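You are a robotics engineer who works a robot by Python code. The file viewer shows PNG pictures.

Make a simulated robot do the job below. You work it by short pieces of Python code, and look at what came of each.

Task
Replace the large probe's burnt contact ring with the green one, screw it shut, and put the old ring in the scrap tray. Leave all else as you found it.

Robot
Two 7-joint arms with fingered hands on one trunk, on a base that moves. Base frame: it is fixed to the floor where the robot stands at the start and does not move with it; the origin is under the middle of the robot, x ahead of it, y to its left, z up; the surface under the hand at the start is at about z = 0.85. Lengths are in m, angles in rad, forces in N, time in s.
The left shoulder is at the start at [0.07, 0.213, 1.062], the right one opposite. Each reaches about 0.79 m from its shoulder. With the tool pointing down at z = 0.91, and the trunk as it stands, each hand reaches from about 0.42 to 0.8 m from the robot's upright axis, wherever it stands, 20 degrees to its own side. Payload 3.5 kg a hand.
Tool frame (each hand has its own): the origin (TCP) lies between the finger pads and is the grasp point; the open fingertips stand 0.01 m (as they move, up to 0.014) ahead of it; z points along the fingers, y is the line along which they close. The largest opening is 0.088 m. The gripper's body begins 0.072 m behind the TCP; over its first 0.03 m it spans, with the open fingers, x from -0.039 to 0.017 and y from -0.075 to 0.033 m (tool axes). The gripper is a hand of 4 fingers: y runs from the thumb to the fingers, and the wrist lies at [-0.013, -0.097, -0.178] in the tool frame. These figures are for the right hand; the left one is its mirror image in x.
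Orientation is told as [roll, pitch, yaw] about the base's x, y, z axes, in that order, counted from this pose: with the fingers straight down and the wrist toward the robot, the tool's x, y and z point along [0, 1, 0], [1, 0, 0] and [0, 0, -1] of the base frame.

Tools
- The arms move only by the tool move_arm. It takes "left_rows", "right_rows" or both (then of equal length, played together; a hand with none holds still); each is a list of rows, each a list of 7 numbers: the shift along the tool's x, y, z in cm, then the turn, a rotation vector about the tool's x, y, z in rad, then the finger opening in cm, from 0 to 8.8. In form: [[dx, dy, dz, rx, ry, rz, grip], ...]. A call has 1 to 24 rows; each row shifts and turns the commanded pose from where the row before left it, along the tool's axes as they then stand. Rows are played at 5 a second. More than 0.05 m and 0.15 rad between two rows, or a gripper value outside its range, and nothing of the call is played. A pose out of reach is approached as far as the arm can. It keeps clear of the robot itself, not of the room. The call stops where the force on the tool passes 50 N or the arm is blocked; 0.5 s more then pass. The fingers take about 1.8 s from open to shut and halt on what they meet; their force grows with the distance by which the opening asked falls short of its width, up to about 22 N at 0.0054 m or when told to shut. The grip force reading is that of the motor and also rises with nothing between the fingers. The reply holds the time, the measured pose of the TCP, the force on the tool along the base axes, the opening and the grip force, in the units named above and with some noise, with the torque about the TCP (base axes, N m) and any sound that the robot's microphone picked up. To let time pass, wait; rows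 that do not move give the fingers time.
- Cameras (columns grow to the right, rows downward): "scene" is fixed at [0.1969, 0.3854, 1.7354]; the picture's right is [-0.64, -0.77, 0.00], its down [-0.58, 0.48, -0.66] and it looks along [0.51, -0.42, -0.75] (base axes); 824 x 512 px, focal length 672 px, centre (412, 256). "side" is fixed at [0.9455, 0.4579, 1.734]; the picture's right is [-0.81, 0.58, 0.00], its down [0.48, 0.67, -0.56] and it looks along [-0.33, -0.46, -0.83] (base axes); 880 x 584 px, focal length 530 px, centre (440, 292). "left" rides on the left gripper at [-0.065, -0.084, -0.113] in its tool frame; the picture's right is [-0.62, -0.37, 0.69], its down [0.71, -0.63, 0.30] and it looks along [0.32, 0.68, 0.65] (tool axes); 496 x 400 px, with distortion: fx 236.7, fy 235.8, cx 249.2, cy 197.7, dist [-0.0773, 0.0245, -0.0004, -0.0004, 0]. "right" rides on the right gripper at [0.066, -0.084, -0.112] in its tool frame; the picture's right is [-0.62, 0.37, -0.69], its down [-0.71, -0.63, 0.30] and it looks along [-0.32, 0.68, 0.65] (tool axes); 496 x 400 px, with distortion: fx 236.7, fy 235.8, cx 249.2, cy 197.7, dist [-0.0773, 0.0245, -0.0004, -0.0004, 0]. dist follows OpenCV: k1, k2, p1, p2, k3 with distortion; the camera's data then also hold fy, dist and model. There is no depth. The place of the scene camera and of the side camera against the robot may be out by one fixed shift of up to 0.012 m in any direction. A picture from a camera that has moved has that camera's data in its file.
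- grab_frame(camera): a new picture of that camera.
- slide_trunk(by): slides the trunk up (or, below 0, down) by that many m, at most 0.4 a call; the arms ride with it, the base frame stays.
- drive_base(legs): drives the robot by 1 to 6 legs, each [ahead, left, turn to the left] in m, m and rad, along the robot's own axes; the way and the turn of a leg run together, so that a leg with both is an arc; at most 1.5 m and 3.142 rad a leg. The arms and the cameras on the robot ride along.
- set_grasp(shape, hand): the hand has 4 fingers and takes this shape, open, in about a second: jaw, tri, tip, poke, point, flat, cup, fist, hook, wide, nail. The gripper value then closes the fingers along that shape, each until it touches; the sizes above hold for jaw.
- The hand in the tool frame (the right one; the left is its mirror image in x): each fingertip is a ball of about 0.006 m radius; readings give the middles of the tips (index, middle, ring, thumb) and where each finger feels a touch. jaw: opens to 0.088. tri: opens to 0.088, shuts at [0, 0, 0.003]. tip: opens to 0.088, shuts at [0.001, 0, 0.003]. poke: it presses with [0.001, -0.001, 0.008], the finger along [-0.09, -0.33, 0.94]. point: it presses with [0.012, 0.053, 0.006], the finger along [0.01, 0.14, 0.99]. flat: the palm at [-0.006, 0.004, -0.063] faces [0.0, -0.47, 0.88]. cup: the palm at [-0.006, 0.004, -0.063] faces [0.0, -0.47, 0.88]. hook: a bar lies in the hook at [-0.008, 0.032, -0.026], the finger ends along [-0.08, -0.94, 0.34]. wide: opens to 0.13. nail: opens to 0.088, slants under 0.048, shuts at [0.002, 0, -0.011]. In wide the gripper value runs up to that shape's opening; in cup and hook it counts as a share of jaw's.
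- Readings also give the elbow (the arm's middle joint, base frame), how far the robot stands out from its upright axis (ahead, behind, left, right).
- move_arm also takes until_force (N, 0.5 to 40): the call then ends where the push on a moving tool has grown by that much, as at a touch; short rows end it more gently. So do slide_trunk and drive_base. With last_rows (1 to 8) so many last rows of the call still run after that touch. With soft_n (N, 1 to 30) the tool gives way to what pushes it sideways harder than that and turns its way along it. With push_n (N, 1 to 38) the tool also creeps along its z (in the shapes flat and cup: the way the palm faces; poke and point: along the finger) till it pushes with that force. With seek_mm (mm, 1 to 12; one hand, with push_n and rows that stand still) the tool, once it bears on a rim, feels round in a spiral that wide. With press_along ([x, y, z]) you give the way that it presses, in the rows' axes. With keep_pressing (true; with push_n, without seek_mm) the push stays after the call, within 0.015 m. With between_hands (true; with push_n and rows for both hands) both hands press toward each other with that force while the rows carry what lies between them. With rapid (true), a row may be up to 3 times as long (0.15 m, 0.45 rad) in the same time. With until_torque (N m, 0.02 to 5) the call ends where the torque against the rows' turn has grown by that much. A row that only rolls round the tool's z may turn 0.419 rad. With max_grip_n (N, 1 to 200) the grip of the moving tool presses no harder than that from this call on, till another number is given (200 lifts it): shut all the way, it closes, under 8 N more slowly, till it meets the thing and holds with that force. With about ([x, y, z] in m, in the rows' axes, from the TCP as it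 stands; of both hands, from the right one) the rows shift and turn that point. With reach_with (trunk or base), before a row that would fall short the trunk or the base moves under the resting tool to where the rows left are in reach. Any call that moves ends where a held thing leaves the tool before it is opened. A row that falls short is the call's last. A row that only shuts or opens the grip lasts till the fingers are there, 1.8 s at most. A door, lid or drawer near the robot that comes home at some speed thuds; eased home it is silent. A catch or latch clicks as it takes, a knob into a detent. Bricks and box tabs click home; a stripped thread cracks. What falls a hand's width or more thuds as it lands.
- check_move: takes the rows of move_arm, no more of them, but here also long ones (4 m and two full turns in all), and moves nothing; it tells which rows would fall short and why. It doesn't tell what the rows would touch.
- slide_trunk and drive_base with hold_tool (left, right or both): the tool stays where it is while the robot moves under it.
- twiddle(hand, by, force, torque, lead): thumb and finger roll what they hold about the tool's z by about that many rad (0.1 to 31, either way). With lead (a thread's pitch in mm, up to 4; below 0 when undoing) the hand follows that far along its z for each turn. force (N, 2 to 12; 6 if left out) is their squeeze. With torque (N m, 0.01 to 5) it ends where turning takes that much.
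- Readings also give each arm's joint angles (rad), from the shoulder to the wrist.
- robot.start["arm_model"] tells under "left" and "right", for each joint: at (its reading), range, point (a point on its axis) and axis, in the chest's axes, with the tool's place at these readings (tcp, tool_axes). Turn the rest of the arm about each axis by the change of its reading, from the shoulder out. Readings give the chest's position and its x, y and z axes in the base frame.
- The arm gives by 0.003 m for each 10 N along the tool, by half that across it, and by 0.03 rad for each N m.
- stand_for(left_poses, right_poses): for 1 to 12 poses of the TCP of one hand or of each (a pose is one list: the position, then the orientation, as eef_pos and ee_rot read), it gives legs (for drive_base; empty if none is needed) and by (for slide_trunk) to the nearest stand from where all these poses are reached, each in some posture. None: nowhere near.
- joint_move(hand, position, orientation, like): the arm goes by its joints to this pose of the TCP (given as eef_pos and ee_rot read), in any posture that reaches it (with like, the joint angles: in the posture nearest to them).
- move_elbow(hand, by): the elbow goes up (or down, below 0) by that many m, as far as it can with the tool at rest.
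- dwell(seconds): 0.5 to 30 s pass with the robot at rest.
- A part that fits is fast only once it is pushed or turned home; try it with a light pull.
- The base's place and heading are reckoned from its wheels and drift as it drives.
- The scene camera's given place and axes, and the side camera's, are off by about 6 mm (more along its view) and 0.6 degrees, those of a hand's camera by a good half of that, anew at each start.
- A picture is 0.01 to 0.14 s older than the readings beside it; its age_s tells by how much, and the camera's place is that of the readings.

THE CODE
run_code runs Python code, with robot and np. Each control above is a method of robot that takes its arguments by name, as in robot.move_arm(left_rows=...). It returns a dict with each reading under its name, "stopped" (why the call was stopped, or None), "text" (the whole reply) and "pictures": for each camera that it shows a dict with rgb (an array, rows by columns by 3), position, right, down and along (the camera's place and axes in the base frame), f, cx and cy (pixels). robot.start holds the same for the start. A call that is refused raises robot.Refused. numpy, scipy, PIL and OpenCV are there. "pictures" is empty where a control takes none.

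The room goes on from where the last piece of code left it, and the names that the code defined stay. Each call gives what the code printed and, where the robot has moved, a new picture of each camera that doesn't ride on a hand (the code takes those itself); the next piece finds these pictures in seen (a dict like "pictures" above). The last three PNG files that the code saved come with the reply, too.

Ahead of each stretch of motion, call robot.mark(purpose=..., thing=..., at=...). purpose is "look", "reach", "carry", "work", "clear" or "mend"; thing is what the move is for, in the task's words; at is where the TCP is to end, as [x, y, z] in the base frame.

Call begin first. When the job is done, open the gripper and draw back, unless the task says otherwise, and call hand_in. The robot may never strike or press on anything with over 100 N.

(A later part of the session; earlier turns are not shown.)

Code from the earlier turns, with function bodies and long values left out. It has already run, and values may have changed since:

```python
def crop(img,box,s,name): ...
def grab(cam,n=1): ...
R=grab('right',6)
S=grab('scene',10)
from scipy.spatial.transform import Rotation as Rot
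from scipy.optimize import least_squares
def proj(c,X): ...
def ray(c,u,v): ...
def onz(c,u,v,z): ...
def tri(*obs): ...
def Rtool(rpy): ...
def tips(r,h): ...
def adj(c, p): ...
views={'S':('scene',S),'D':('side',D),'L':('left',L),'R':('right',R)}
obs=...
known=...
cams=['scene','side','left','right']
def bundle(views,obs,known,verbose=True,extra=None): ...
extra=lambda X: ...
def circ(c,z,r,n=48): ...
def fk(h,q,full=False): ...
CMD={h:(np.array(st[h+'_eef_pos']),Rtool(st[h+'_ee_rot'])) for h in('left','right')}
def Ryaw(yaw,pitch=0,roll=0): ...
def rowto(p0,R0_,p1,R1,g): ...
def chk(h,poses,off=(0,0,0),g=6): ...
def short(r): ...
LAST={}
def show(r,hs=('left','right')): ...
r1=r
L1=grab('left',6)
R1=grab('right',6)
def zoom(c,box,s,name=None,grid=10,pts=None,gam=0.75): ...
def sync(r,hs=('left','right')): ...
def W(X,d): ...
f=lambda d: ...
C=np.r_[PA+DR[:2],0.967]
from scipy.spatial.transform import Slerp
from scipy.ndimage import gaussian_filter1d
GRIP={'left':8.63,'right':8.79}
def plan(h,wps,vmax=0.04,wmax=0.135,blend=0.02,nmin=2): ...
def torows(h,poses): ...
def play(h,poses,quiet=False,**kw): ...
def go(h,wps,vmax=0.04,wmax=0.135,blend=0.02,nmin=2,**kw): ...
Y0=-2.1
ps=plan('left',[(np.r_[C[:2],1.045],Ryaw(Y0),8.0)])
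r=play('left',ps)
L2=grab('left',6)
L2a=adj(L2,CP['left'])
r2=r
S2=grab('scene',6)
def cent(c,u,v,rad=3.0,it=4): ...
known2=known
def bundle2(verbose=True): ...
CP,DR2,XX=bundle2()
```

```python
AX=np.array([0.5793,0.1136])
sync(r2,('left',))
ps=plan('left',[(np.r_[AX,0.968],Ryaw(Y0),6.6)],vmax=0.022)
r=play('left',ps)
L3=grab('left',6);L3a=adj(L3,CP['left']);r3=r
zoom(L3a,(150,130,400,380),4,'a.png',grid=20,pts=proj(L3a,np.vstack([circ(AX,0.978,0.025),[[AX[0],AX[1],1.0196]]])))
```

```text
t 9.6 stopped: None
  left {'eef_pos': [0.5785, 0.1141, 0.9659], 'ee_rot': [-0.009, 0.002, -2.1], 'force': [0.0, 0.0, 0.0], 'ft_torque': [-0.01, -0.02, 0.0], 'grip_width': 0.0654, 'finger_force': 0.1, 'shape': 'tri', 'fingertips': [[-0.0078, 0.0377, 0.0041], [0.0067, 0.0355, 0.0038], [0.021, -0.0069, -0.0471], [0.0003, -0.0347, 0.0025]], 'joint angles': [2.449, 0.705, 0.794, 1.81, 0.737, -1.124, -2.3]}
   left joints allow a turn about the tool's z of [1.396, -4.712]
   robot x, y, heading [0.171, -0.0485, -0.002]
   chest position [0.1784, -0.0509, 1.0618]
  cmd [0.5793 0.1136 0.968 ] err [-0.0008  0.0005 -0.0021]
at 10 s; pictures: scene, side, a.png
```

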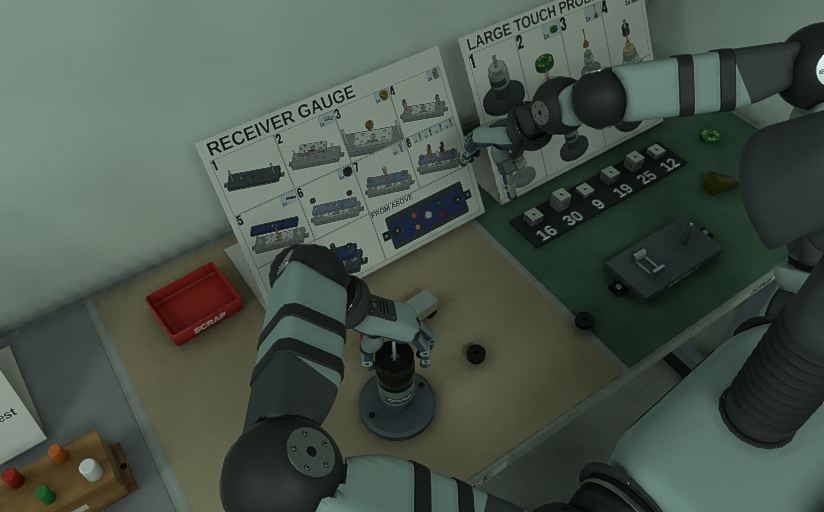

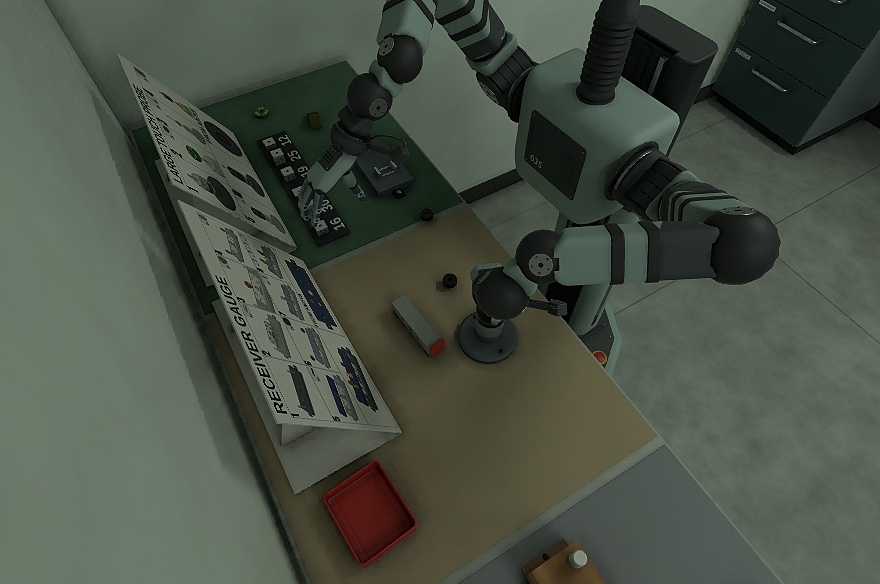

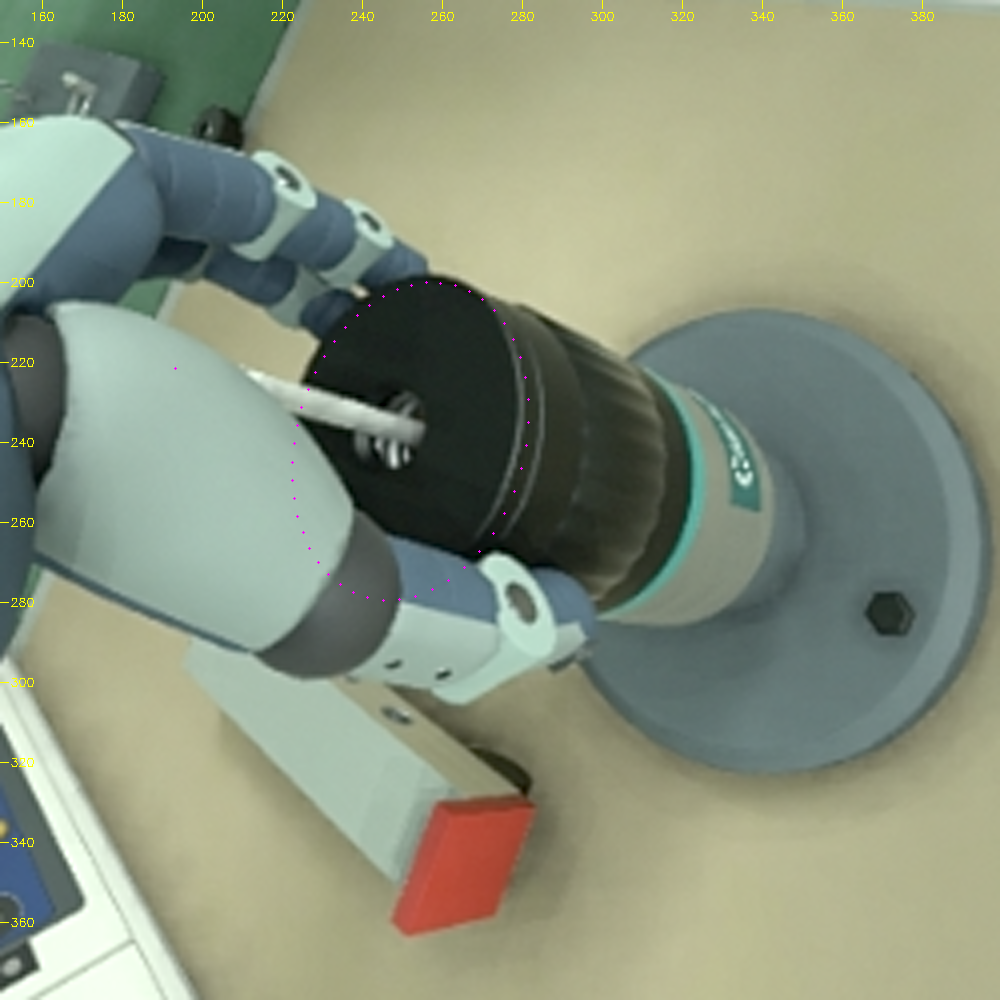

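```python
robot.mark(purpose='work',thing="large probe's cap",at=[AX[0],AX[1],0.968])
def hold(h,g,n=1,**kw):
    return play(h,[(CMD[h][0],CMD[h][1],g)]*n,**kw)
r=hold('left',4.0,1)
print(r['text'])
def turn(h,dyaw,dz=0,g=None,step=0.14,**kw):
    p,Rm=CMD[h];g=GRIP[h] if g is None else g
    n=int(np.ceil(abs(dyaw)/step+1.2));v=np.minimum(1,np.minimum(np.arange(1,n+1),np.arange(n,0,-1))/2.0*0.85+0.05);s=np.cumsum(v)/v.sum()
    poses=[(p+[0,0,dz*x],Rot.from_rotvec([0,0,dyaw*x]).as_matrix()@Rm,g) for x in s]
    return play(h,poses,**kw)
Lc=grab('left',3)
if np.linalg.norm(r['left_force'])<12:
    r=turn('left',0.7,dz=0.0003,until_torque=1.5)
L4=grab('left',4)
zoom(Lc,(180,160,360,320),5,'a.png',grid=20)
zoom(L4,(180,160,360,320),5,'b.png',grid=20)
```

```text
t 11.1 stopped: None
  left {'eef_pos': [0.5809, 0.1139, 0.9677], 'ee_rot': [-0.009, 0.002, -2.1], 'force': [1.6, 0.1, -0.3], 'mean force': [0.75, 0.19, -0.07], 'ft_torque': [0.0, 0.02, 0.03], 'grip_width': 0.0403, 'finger_force': 11.4, 'shape': 'tri', 'fingertips': [[-0.0071, 0.0274, 0.0036], [0.0074, 0.0269, 0.0028], [0.0212, -0.006, -0.0507], [0.0001, -0.0288, 0.003]], 'touch': [[-0.0075, 0.0242, 0.0026], [0.0054, 0.0231, 0.0031], None, [0.0003, -0.0254, 0.0028]], 'joint angles': [2.449, 0.705, 0.794, 1.81, 0.737, -1.124, -2.3]}
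   left joints allow a turn about the tool's z of [1.396, -4.712]
   robot x, y, heading [0.171, -0.0485, -0.002]
   chest position [0.1788, -0.051, 1.0618]
  cmd [0.5793 0.1136 0.968 ] err [ 0.0016  0.0003 -0.0003]
time: 11.1
left_eef_pos: [0.5809, 0.1139, 0.9677]
left_ee_rot: [-0.009, 0.002, -2.1]
left_force: [1.6, 0.1, -0.3]
left_mean force: [0.75, 0.19, -0.07]
left_ft_torque: [0.0, 0.02, 0.03]
left_grip_width: 0.0403
left_finger_force: 11.4
left_shape: tri
left_fingertips: [[-0.0071, 0.0274, 0.0036], [0.0074, 0.0269, 0.0028], [0.0212, -0.006, -0.0507], [0.0001, -0.0288, 0.003]]
left_touch: [[-0.0075, 0.0242, 0.0026], [0.0054, 0.0231, 0.0031], -, [0.0003, -0.0254, 0.0028]]
left_joint angles: [2.449, 0.705, 0.794, 1.81, 0.737, -1.124, -2.3]
left_elbow: [0.4142, 0.335, 1.2321]
right_eef_pos: [0.7078, -0.1661, 1.0328]
right_ee_rot: [-0.003, 0.002, -0.002]
right_force: [-0.4, 0.3, -0.2]
right_mean force: [-0.33, 0.18, 0.09]
right_ft_torque: [0.02, -0.01, -0.03]
right_grip_width: 0.0879
right_finger_force: 0.1
right_shape: jaw
right_fingertips: [[0.0049, 0.0485, 0.0026], [-0.0089, 0.0502, 0.0022], [-0.0225, 0.0498, -0.0001], [0.0008, -0.0498, 0.0016]]
right_joint angles: [2.649, 0.307, 0.796, 1.794, 0.873, -0.271, -0.152]
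right_elbow: [0.3969, -0.3345, 1.3046]
left joints allow a turn about the tool's z of: [1.396, -4.712]
trunk travel left (down, up): [-0.625, 0.215]
robot x, y, heading: [0.171, -0.0485, -0.002]
stands out: [0.596, 0.265, 0.467, 0.351]
chest position: [0.1788, -0.051, 1.0618]
chest axes: [[1.0, -0.0017, -0.0034], [0.0017, 1.0, -0.0005], [0.0034, 0.0005, 1.0]]
t 12.8 stopped: None
  left {'eef_pos': [0.5824, 0.1138, 0.9688], 'ee_rot': [-0.002, 0.0, -1.401], 'force': [2.0, 0.7, -2.0], 'ft_torque': [0.0, -0.04, -0.02], 'grip_width': 0.0427, 'finger_force': 11.4, 'shape': 'tri', 'fingertips': [[-0.0068, 0.0266, 0.0031], [0.0082, 0.0272, 0.0031], [0.0209, -0.003, -0.0549], [-0.0021, -0.0303, 0.0034]], 'touch': [[-0.0074, 0.0237, 0.0032], [0.0063, 0.0238, 0.0028], None, [-0.0027, -0.0258, 0.0023]], 'joint angles': [2.482, 0.998, 0.942, 2.077, 0.768, -0.648, -1.62]}
   left joints allow a turn about the tool's z of [2.094, -3.84]
   robot x, y, heading [0.171, -0.0485, -0.002]
   chest position [0.1787, -0.0505, 1.0619]
  cmd [0.5793 0.1136 0.9683] err [0.0031 0.0002 0.0005]
at 13 s; pictures: scene, side, a.png, b.png
```

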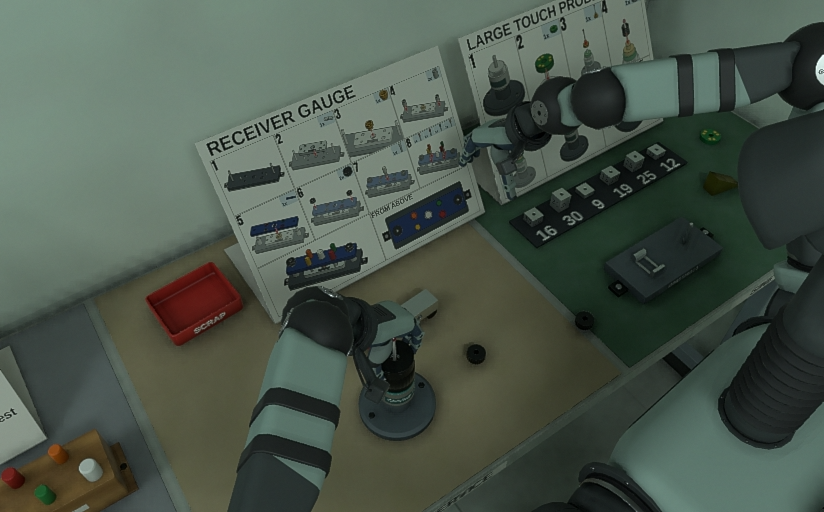

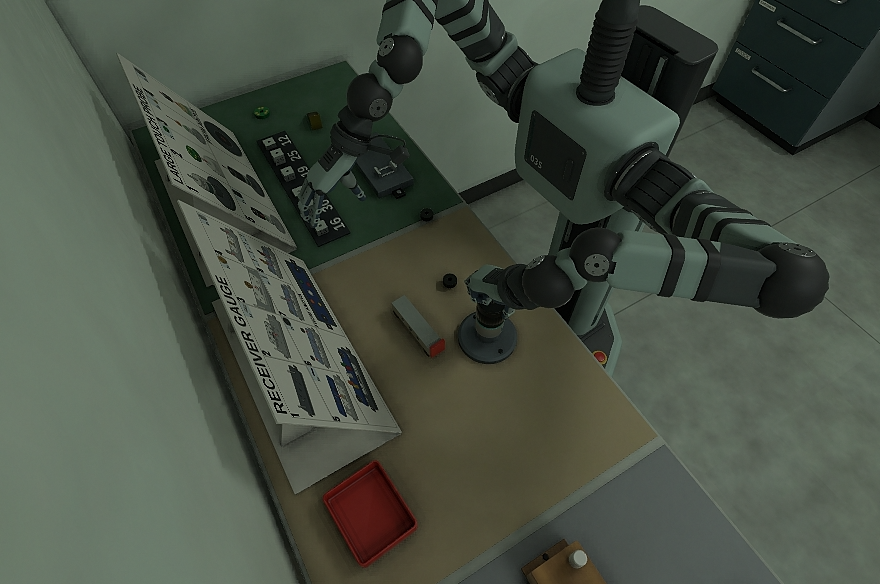

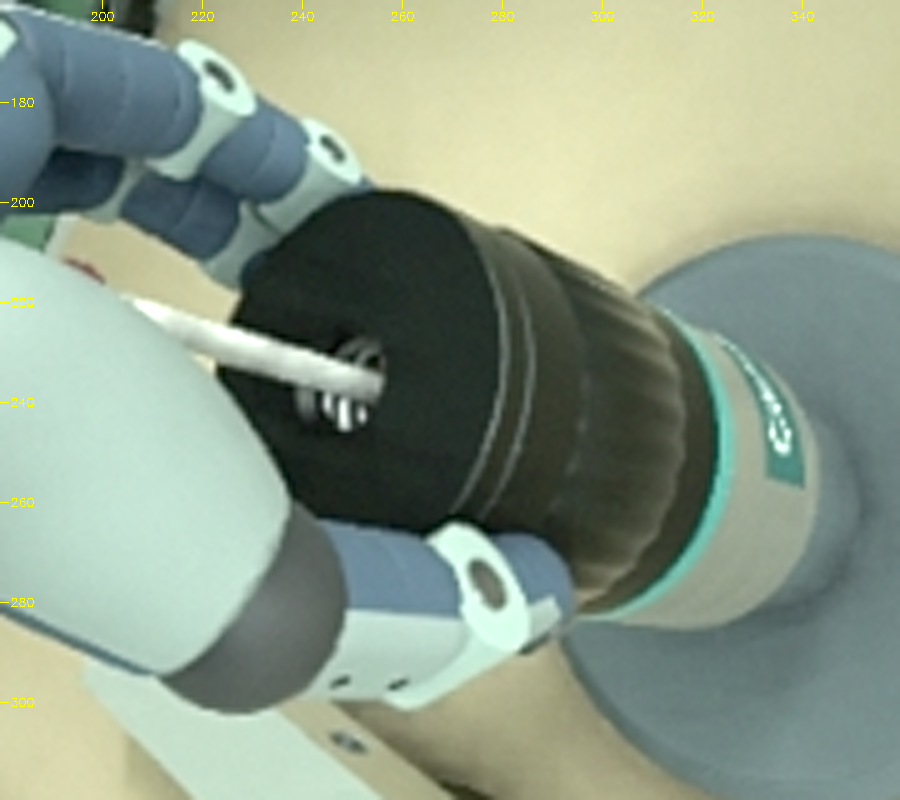

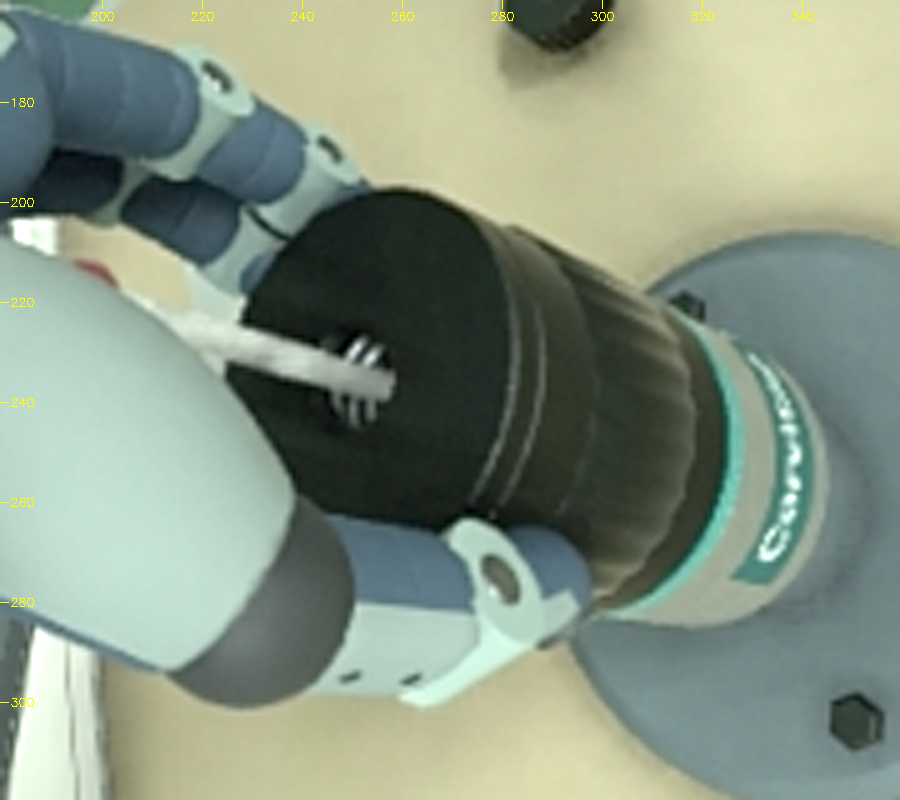

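```python
La_=lambda c:adj(c,CP['left'])
print(onz(La_(L3),371.7,283,0.8642),XX['bolt2'])
print(onz(La_(L4),350.8,303.8,0.8642),onz(La_(L4),316.5,220.8,0.8642),XX['bolt1'])
for c,uv in [(L3,(247,237.2)),(Lc,(247.6,236.2)),(L4,(249.8,236))]: print(onz(La_(c),*uv,0.978), c['position'])
def fkw(r,h):
    p,Rm=fk(h,r[h+'_joint angles']);A=np.array(r['chest axes']).T
    return np.array(r['chest position'])+A@p
for rr in (r1,r2,r3,r): print(fkw(rr,'left'),rr['left_eef_pos'],rr['chest position'],rr['chest axes'][2])
```

```text
[0.5824 0.1543 0.8642] [0.5824 0.1557 0.8642]
[0.584  0.1559 0.8642] [0.577  0.071  0.8642] [0.5758 0.0717 0.8643]
[0.5794 0.1117 0.978 ] [0.5642 0.2184 1.0804]
[0.5793 0.1116 0.978 ] [0.5647 0.2182 1.0805]
[0.5819 0.1142 0.978 ] [0.5028 0.1858 1.0805]
[0.6471 0.2291 1.1343] [0.6488, 0.2296, 1.1307] [0.1792, -0.0505, 1.0622] [0.0026, 0.0007, 1.0]
[0.576  0.1133 1.0487] [0.5776, 0.1138, 1.0466] [0.1796, -0.0507, 1.0624] [0.0029, 0.0005, 1.0]
[0.5764 0.1129 0.968 ] [0.5785, 0.1141, 0.9659] [0.1784, -0.0509, 1.0618] [0.003, 0.0006, 1.0]
[0.5783 0.1136 0.9695] [0.5824, 0.1138, 0.9688] [0.1787, -0.0505, 1.0619] [0.0033, 0.001, 1.0]
at 13 s; pictures: none, as the robot has not moved
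```

```python
def rollrows(dyaw,g,step=0.22):
    n=int(np.ceil(abs(dyaw)/step+1.2));v=np.minimum(1,np.minimum(np.arange(1,n+1),np.arange(n,0,-1))/2.0*0.85+0.05)
    return [[0,0,0,0,0,float(-dyaw*x),g] for x in v/v.sum()]
r=robot.move_arm(left_rows=rollrows(2.45,4.0),push_n=2,press_along=[0,0,-1]);show(r,('left',));r5=r
L5=grab('left',4)
zoom(L5,(180,160,400,340),5,'b.png',grid=20)
```

```text
t 15.9 stopped: None
  left {'eef_pos': [0.58, 0.1149, 0.9691], 'ee_rot': [0.004, -0.004, 1.05], 'force': [-3.3, 2.6, -3.4], 'ft_torque': [-0.01, -0.03, -0.02], 'grip_width': 0.0428, 'finger_force': 11.5, 'shape': 'tri', 'fingertips': [[-0.0078, 0.028, 0.0034], [0.0068, 0.0273, 0.0039], [0.0209, -0.003, -0.0549], [0.0001, -0.0305, 0.0021]], 'touch': [[-0.0058, 0.024, 0.0033], [0.0066, 0.0242, 0.0036], None, [0.0014, -0.0254, 0.0031]], 'joint angles': [2.639, 0.143, 0.949, 2.171, 1.375, -0.469, 1.077]}
   left joints allow a turn about the tool's z of [4.538, -1.396]
   robot x, y, heading [0.1709, -0.0485, -0.002]
   chest position [0.1788, -0.0499, 1.0616]
at 16 s; pictures: scene, side, b.png
```

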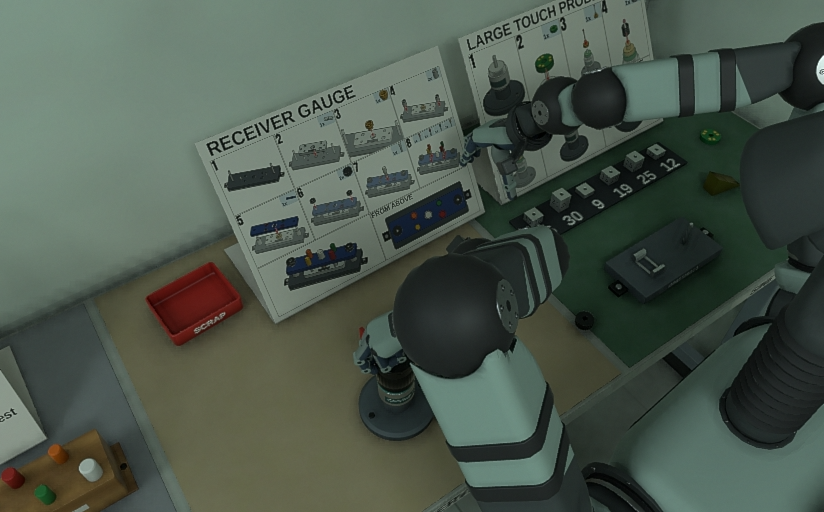

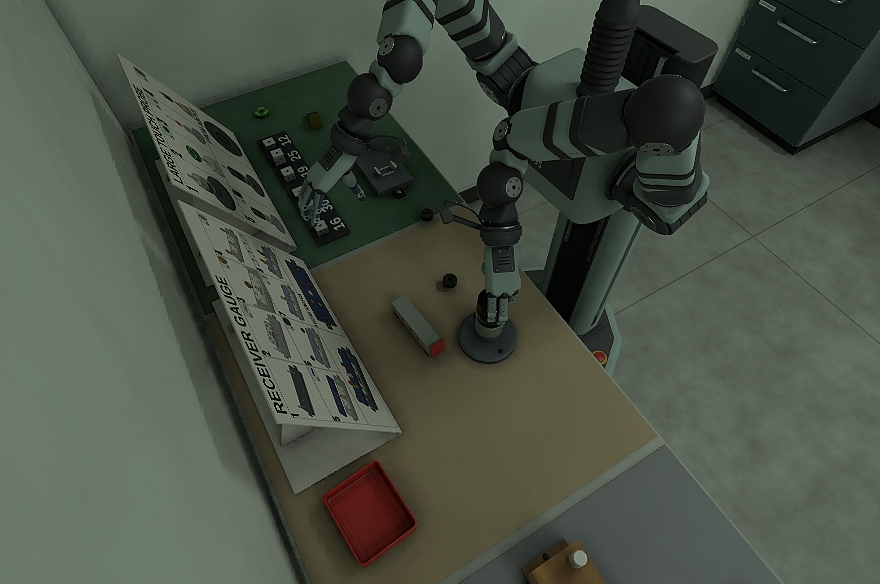

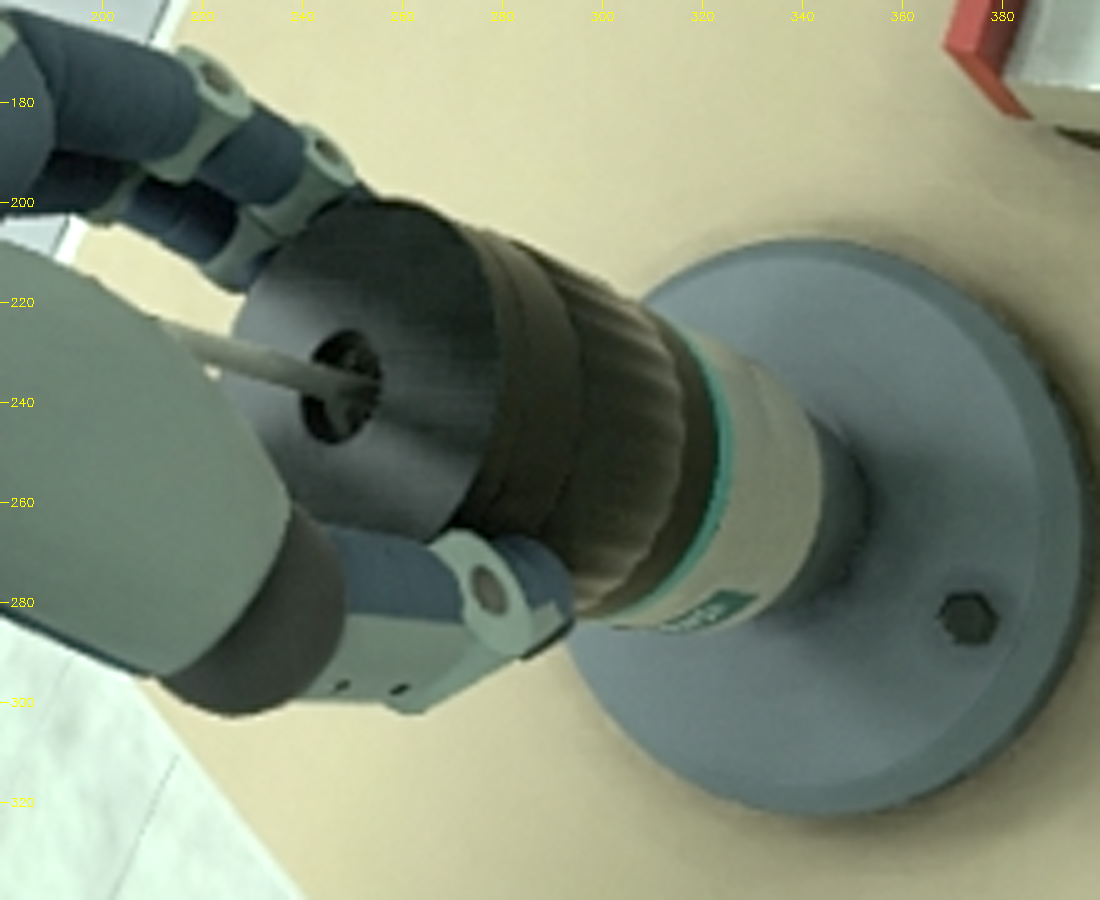

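```python
TOT=3.15
def stroke_off(back=3.15,fwd=3.15):
    global TOT
    rows=[[0,0,0,0,0,0,6.4]]+rollrows(-back,6.4,0.33)+[[0,0,0,0,0,0,4.0]]
    ra=robot.move_arm(left_rows=rows);print('regrip',ra['stopped'],ra['left_eef_pos'],ra['left_ee_rot'],ra['left_force'],ra['left_finger_force'])
    if ra['stopped']: return ra,None
    A=grab('left',3)
    rb=robot.move_arm(left_rows=rollrows(fwd,4.0,0.25),push_n=2,press_along=[0,0,-1]);show(rb,('left',))
    TOT+=rb['left_ee_rot'][2]-ra['left_ee_rot'][2];print('TOT',TOT)
    return rb,A
r,A=stroke_off()
L6=grab('left',4)
zoom(A,(180,160,400,340),5,'a.png',grid=20)
zoom(L6,(180,160,400,340),5,'b.png',grid=20)
```

```text
regrip None [0.5814, 0.1134, 0.9701] [-0.004, -0.002, -2.096] [1.7, 0.9, -0.4] 9.5
t 25.1 stopped: None
  left {'eef_pos': [0.5778, 0.1152, 0.9708], 'ee_rot': [-0.001, -0.003, 1.052], 'force': [-4.0, 2.0, -0.3], 'ft_torque': [0.01, 0.0, -0.02], 'grip_width': 0.0432, 'finger_force': 12.5, 'shape': 'tri', 'fingertips': [[-0.0069, 0.028, 0.0035], [0.0069, 0.0271, 0.0023], [0.0215, -0.0031, -0.0552], [0.001, -0.0286, 0.0029]], 'touch': [[-0.0057, 0.0256, 0.0038], [0.006, 0.0237, 0.0038], None, [0.001, -0.0245, 0.0033]], 'joint angles': [2.721, 0.093, 0.859, 2.18, 1.246, -0.504, 1.091]}
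   left joints allow a turn about the tool's z of [4.538, -1.396]
   robot x, y, heading [0.1709, -0.0485, -0.002]
   chest position [0.1775, -0.0507, 1.0616]
TOT 6.298
at 25 s; pictures: scene, side, a.png, b.png
```

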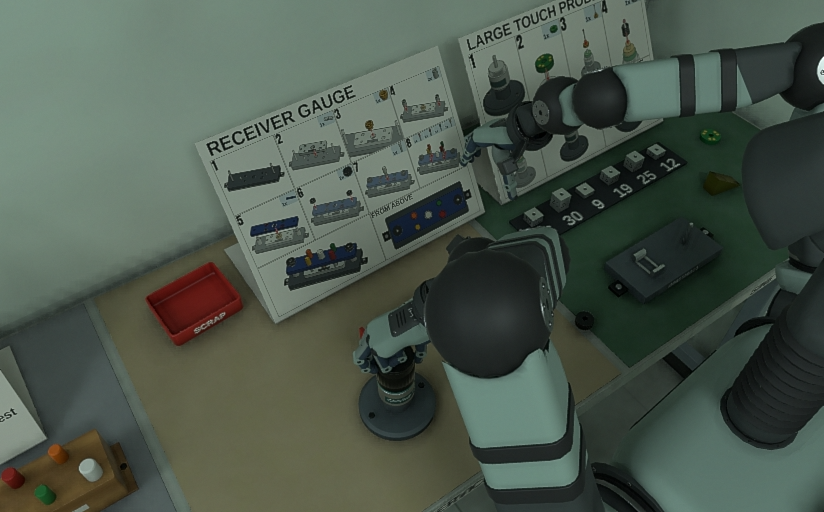

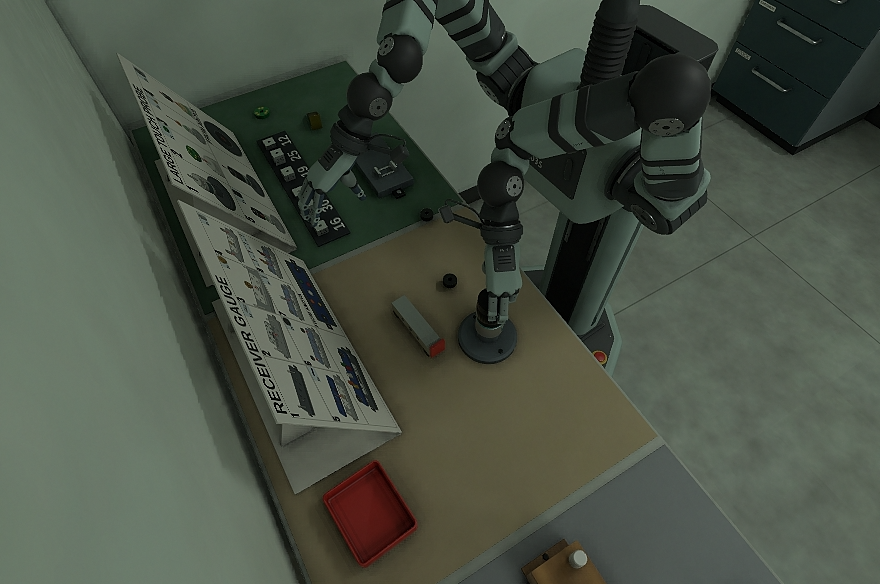

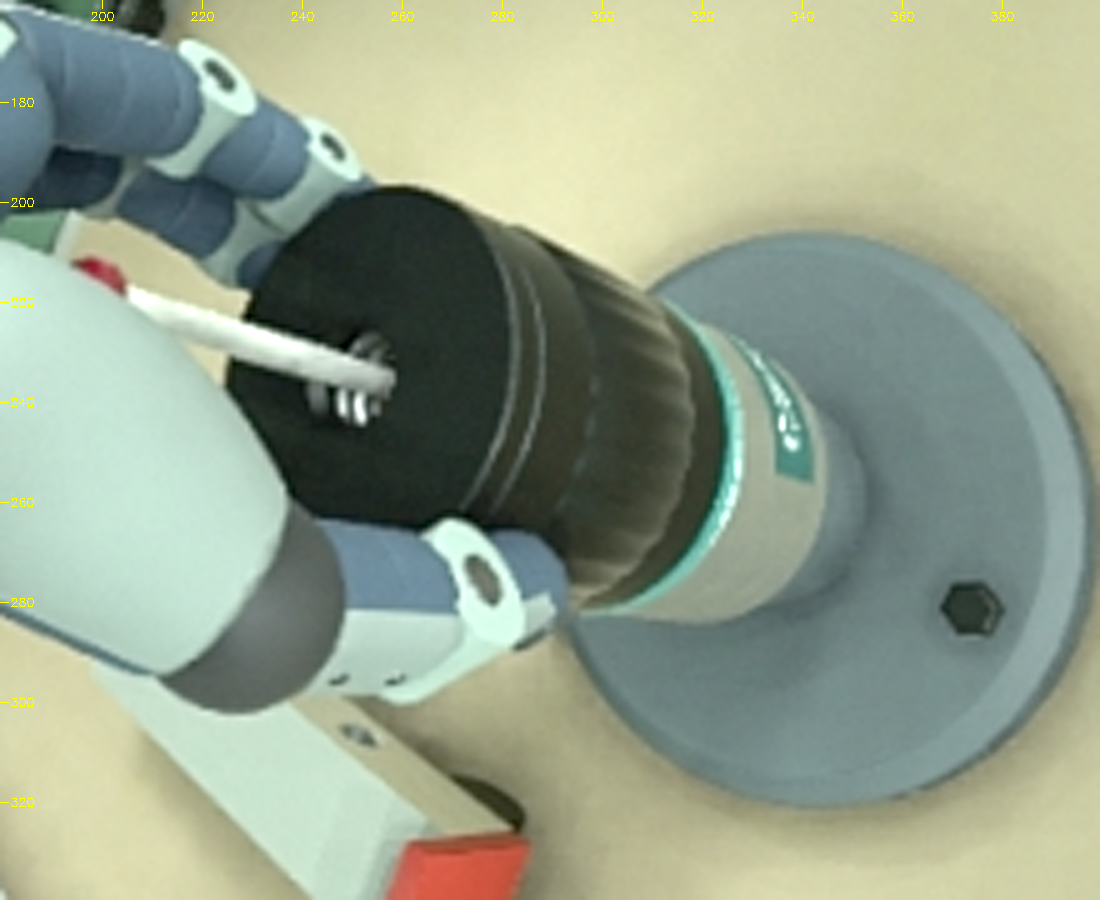

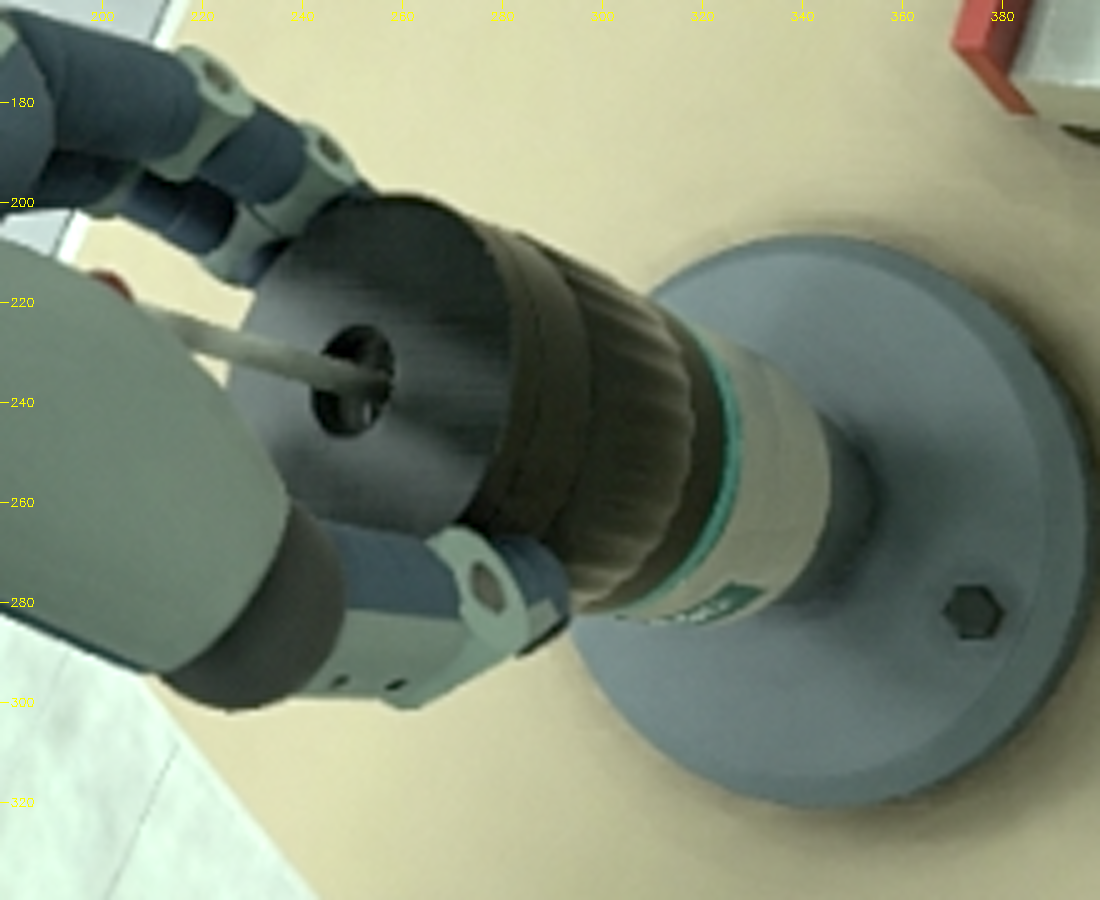

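```python
def stroke_off(back=3.15,fwd=3.15,shift=(0,0,0),pull=3.5):
    global TOT
    d=Rtool(LAST['r']['left_ee_rot']).T@np.array(shift)*100
    rr=rollrows(-back,6.4,0.33);rr[0][:3]=[float(x) for x in d]
    if np.any(d): rr[0][5]=min(rr[0][5],0.149)
    rows=[[0,0,0,0,0,0,6.4]]+rr+[[0,0,0,0,0,0,4.0]]
    ra=robot.move_arm(left_rows=rows);print('regrip',ra['stopped'],ra['left_eef_pos'],ra['left_ee_rot'],ra['left_force'],ra['left_finger_force'])
    if ra['stopped']: return ra,None
    A=grab('left',3)
    rb=robot.move_arm(left_rows=rollrows(fwd,4.0,0.25),push_n=pull,press_along=[0,0,-1]);show(rb,('left',))
    TOT+=rb['left_ee_rot'][2]-ra['left_ee_rot'][2];print('TOT',TOT)
    return rb,A
r,A=stroke_off(shift=(-0.0005,0.0003,0))
L7=grab('left',4);S7=grab('scene',6)
zoom(A,(180,160,400,340),5,'a.png',grid=20)
zoom(L7,(180,160,400,340),5,'b.png',grid=20)
zoom(S7,(355,320,445,420),10,'c.png')
```

```text
regrip None [0.5797, 0.1142, 0.9715] [-0.006, -0.003, -2.094] [0.6, -0.7, -0.1] 10.5
t 33.8 stopped: None
  left {'eef_pos': [0.58, 0.1144, 0.9734], 'ee_rot': [0.005, -0.01, 1.051], 'force': [-3.2, 1.6, -3.8], 'ft_torque': [-0.04, 0.03, -0.05], 'grip_width': 0.0429, 'finger_force': 11.0, 'shape': 'tri', 'fingertips': [[-0.0074, 0.0279, 0.003], [0.0075, 0.0282, 0.0034], [0.0211, -0.0032, -0.0554], [0.0018, -0.0286, 0.0019]], 'touch': [[-0.0064, 0.0241, 0.0027], [0.006, 0.0242, 0.0026], None, [0.0, -0.0256, 0.003]], 'joint angles': [2.704, 0.106, 0.89, 2.175, 1.297, -0.501, 1.077]}
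   left joints allow a turn about the tool's z of [4.538, -1.396]
   robot x, y, heading [0.1709, -0.0485, -0.002]
   chest position [0.1788, -0.0523, 1.0606]
TOT 9.443
at 34 s; pictures: scene, side, a.png, b.png, c.png
```

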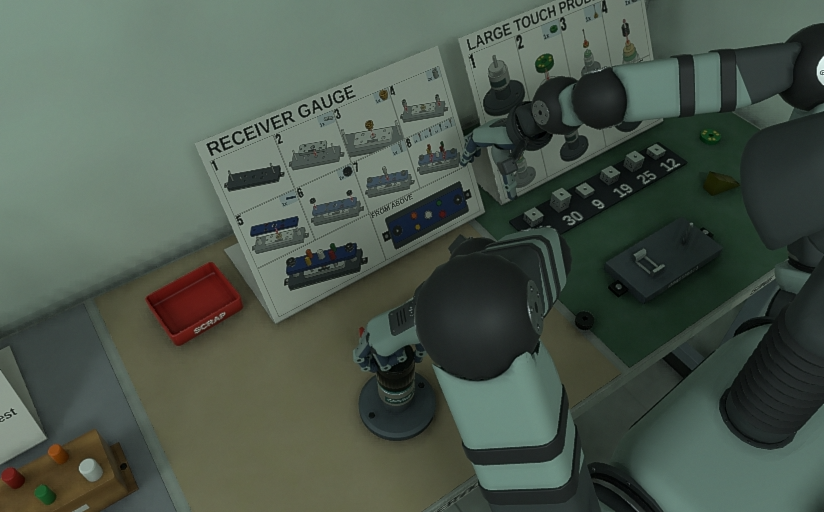

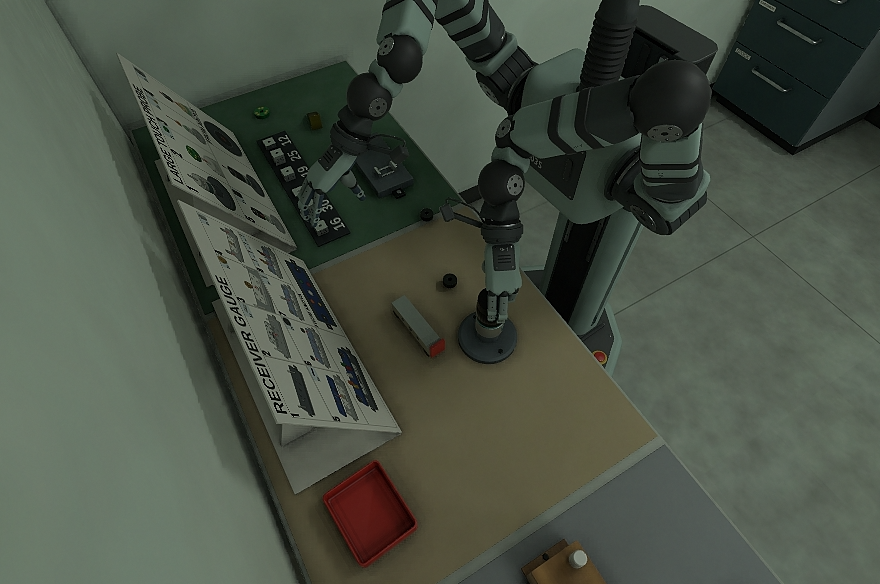

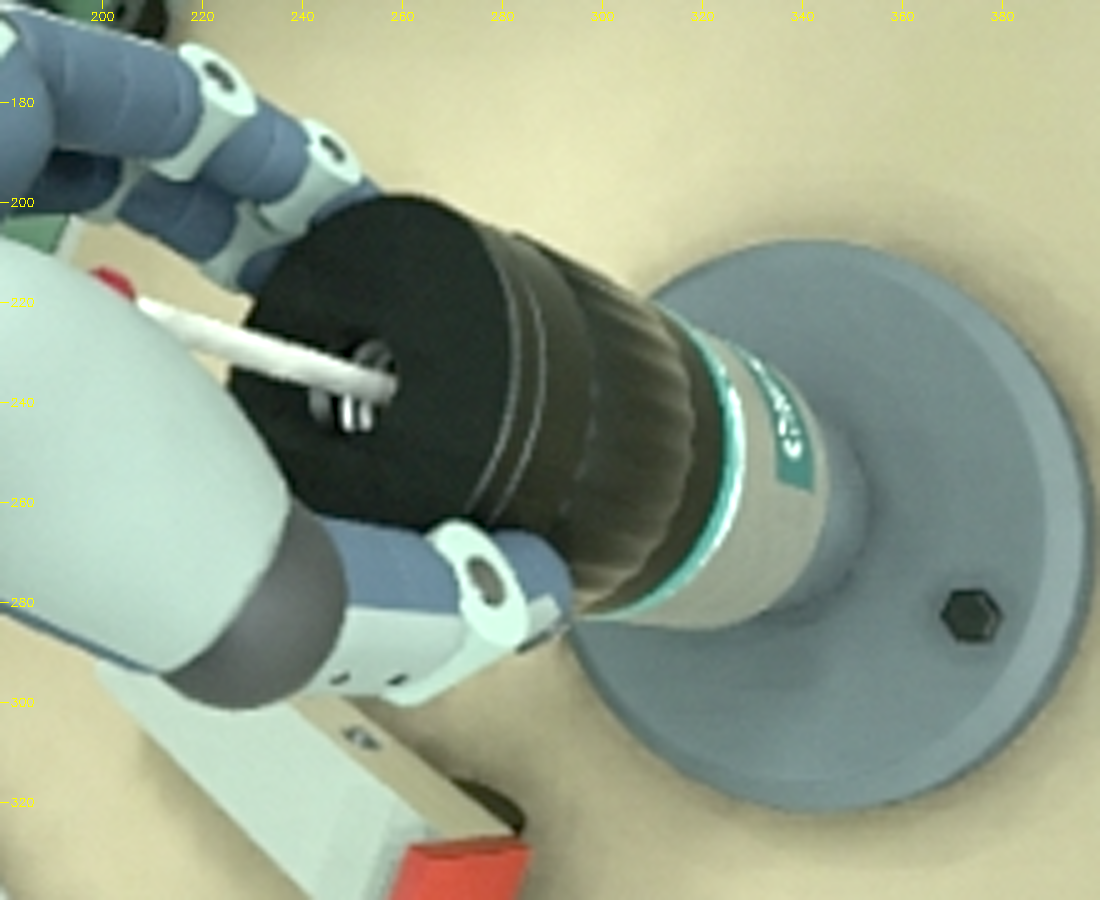

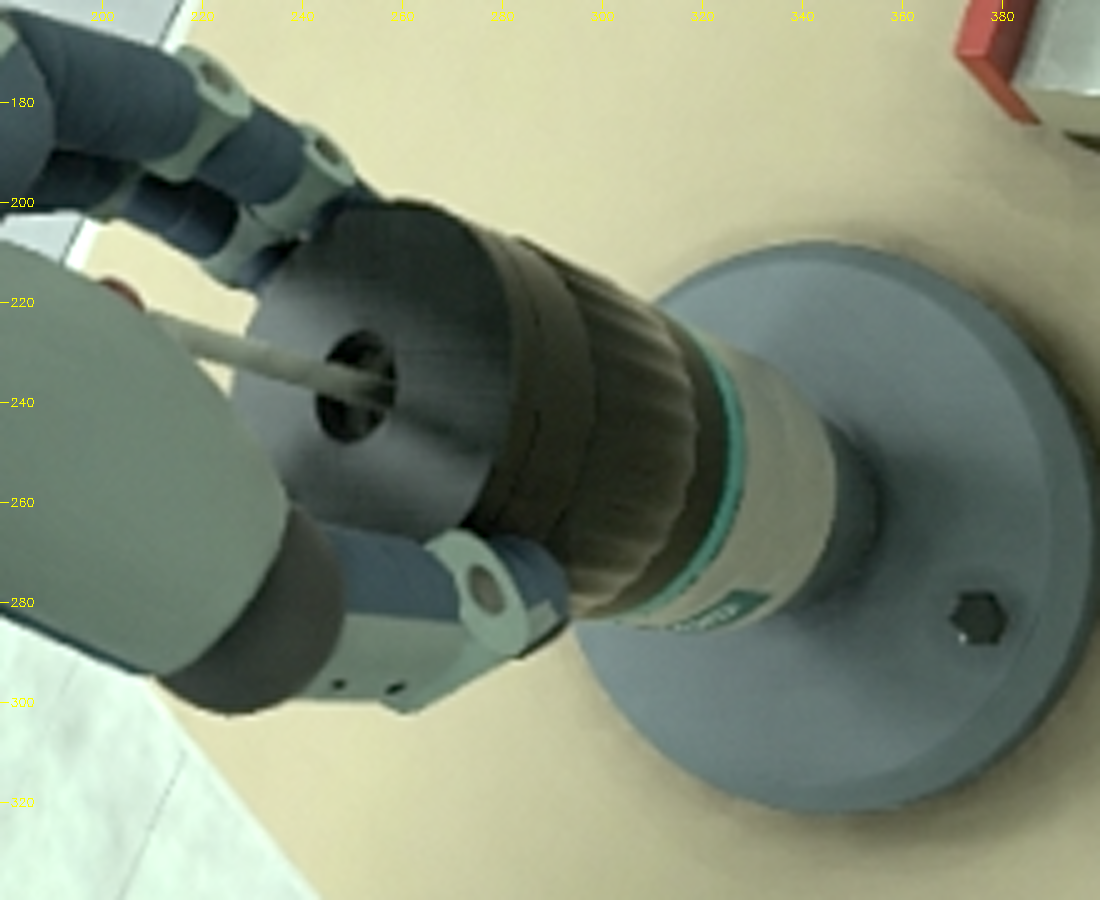

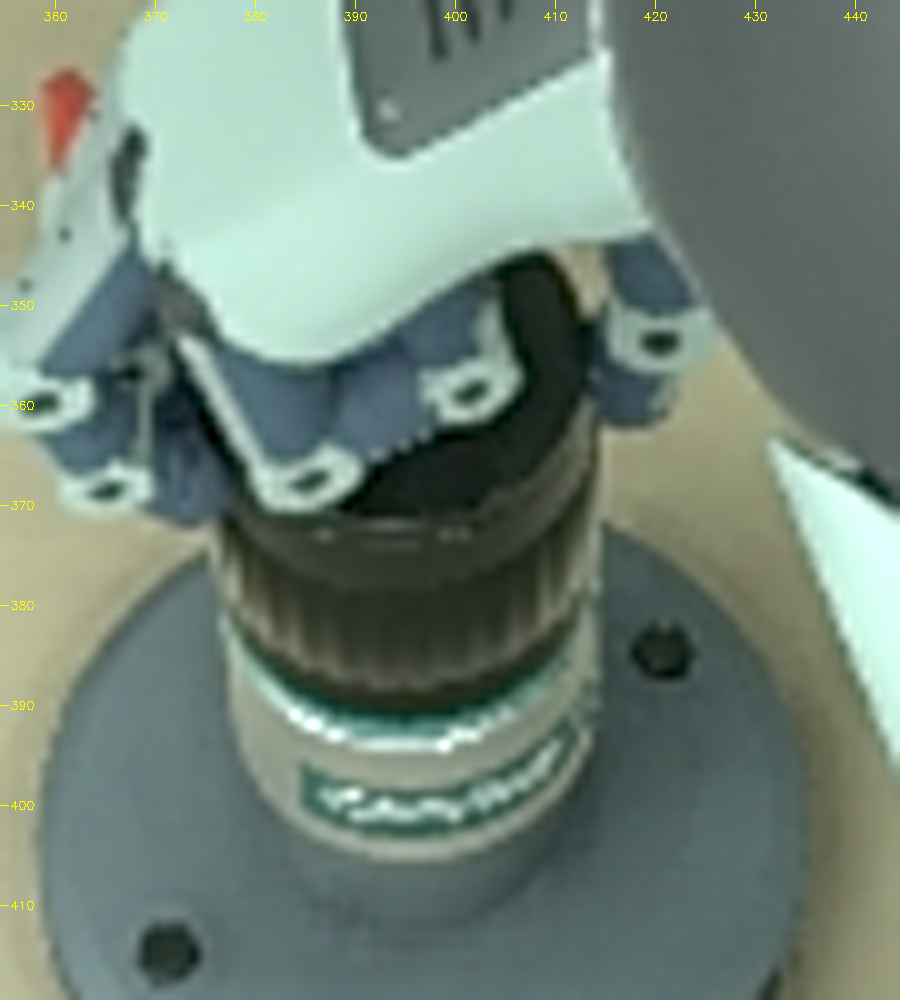

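```python
r,A=stroke_off(shift=(0,0,-0.002))
L8=grab('left',4);S8=grab('scene',6)
zoom(L8,(180,160,400,340),5,'b.png',grid=20)
zoom(S8,(355,320,445,420),10,'c.png')
```

```text
regrip None [0.5805, 0.1163, 0.9708] [-0.005, 0.004, -2.087] [2.2, 1.0, 0.1] 11.8
t 42.1 stopped: None
  left {'eef_pos': [0.5791, 0.114, 0.9734], 'ee_rot': [0.003, -0.01, 1.065], 'force': [-2.7, 1.4, -4.5], 'ft_torque': [-0.01, 0.03, -0.05], 'grip_width': 0.0428, 'finger_force': 12.7, 'shape': 'tri', 'fingertips': [[-0.0068, 0.0272, 0.0043], [0.0073, 0.0281, 0.003], [0.0218, -0.0043, -0.0556], [0.0001, -0.0289, 0.003]], 'touch': [[-0.0072, 0.0249, 0.0035], [0.0072, 0.0236, 0.0027], None, [0.0005, -0.0241, 0.0028]], 'joint angles': [2.716, 0.096, 0.881, 2.166, 1.286, -0.518, 1.082]}
   left joints allow a turn about the tool's z of [4.538, -1.222]
   robot x, y, heading [0.1709, -0.0485, -0.002]
   chest position [0.1788, -0.0516, 1.0596]
TOT 12.594999999999999
at 42 s; pictures: scene, side, b.png, c.png
```

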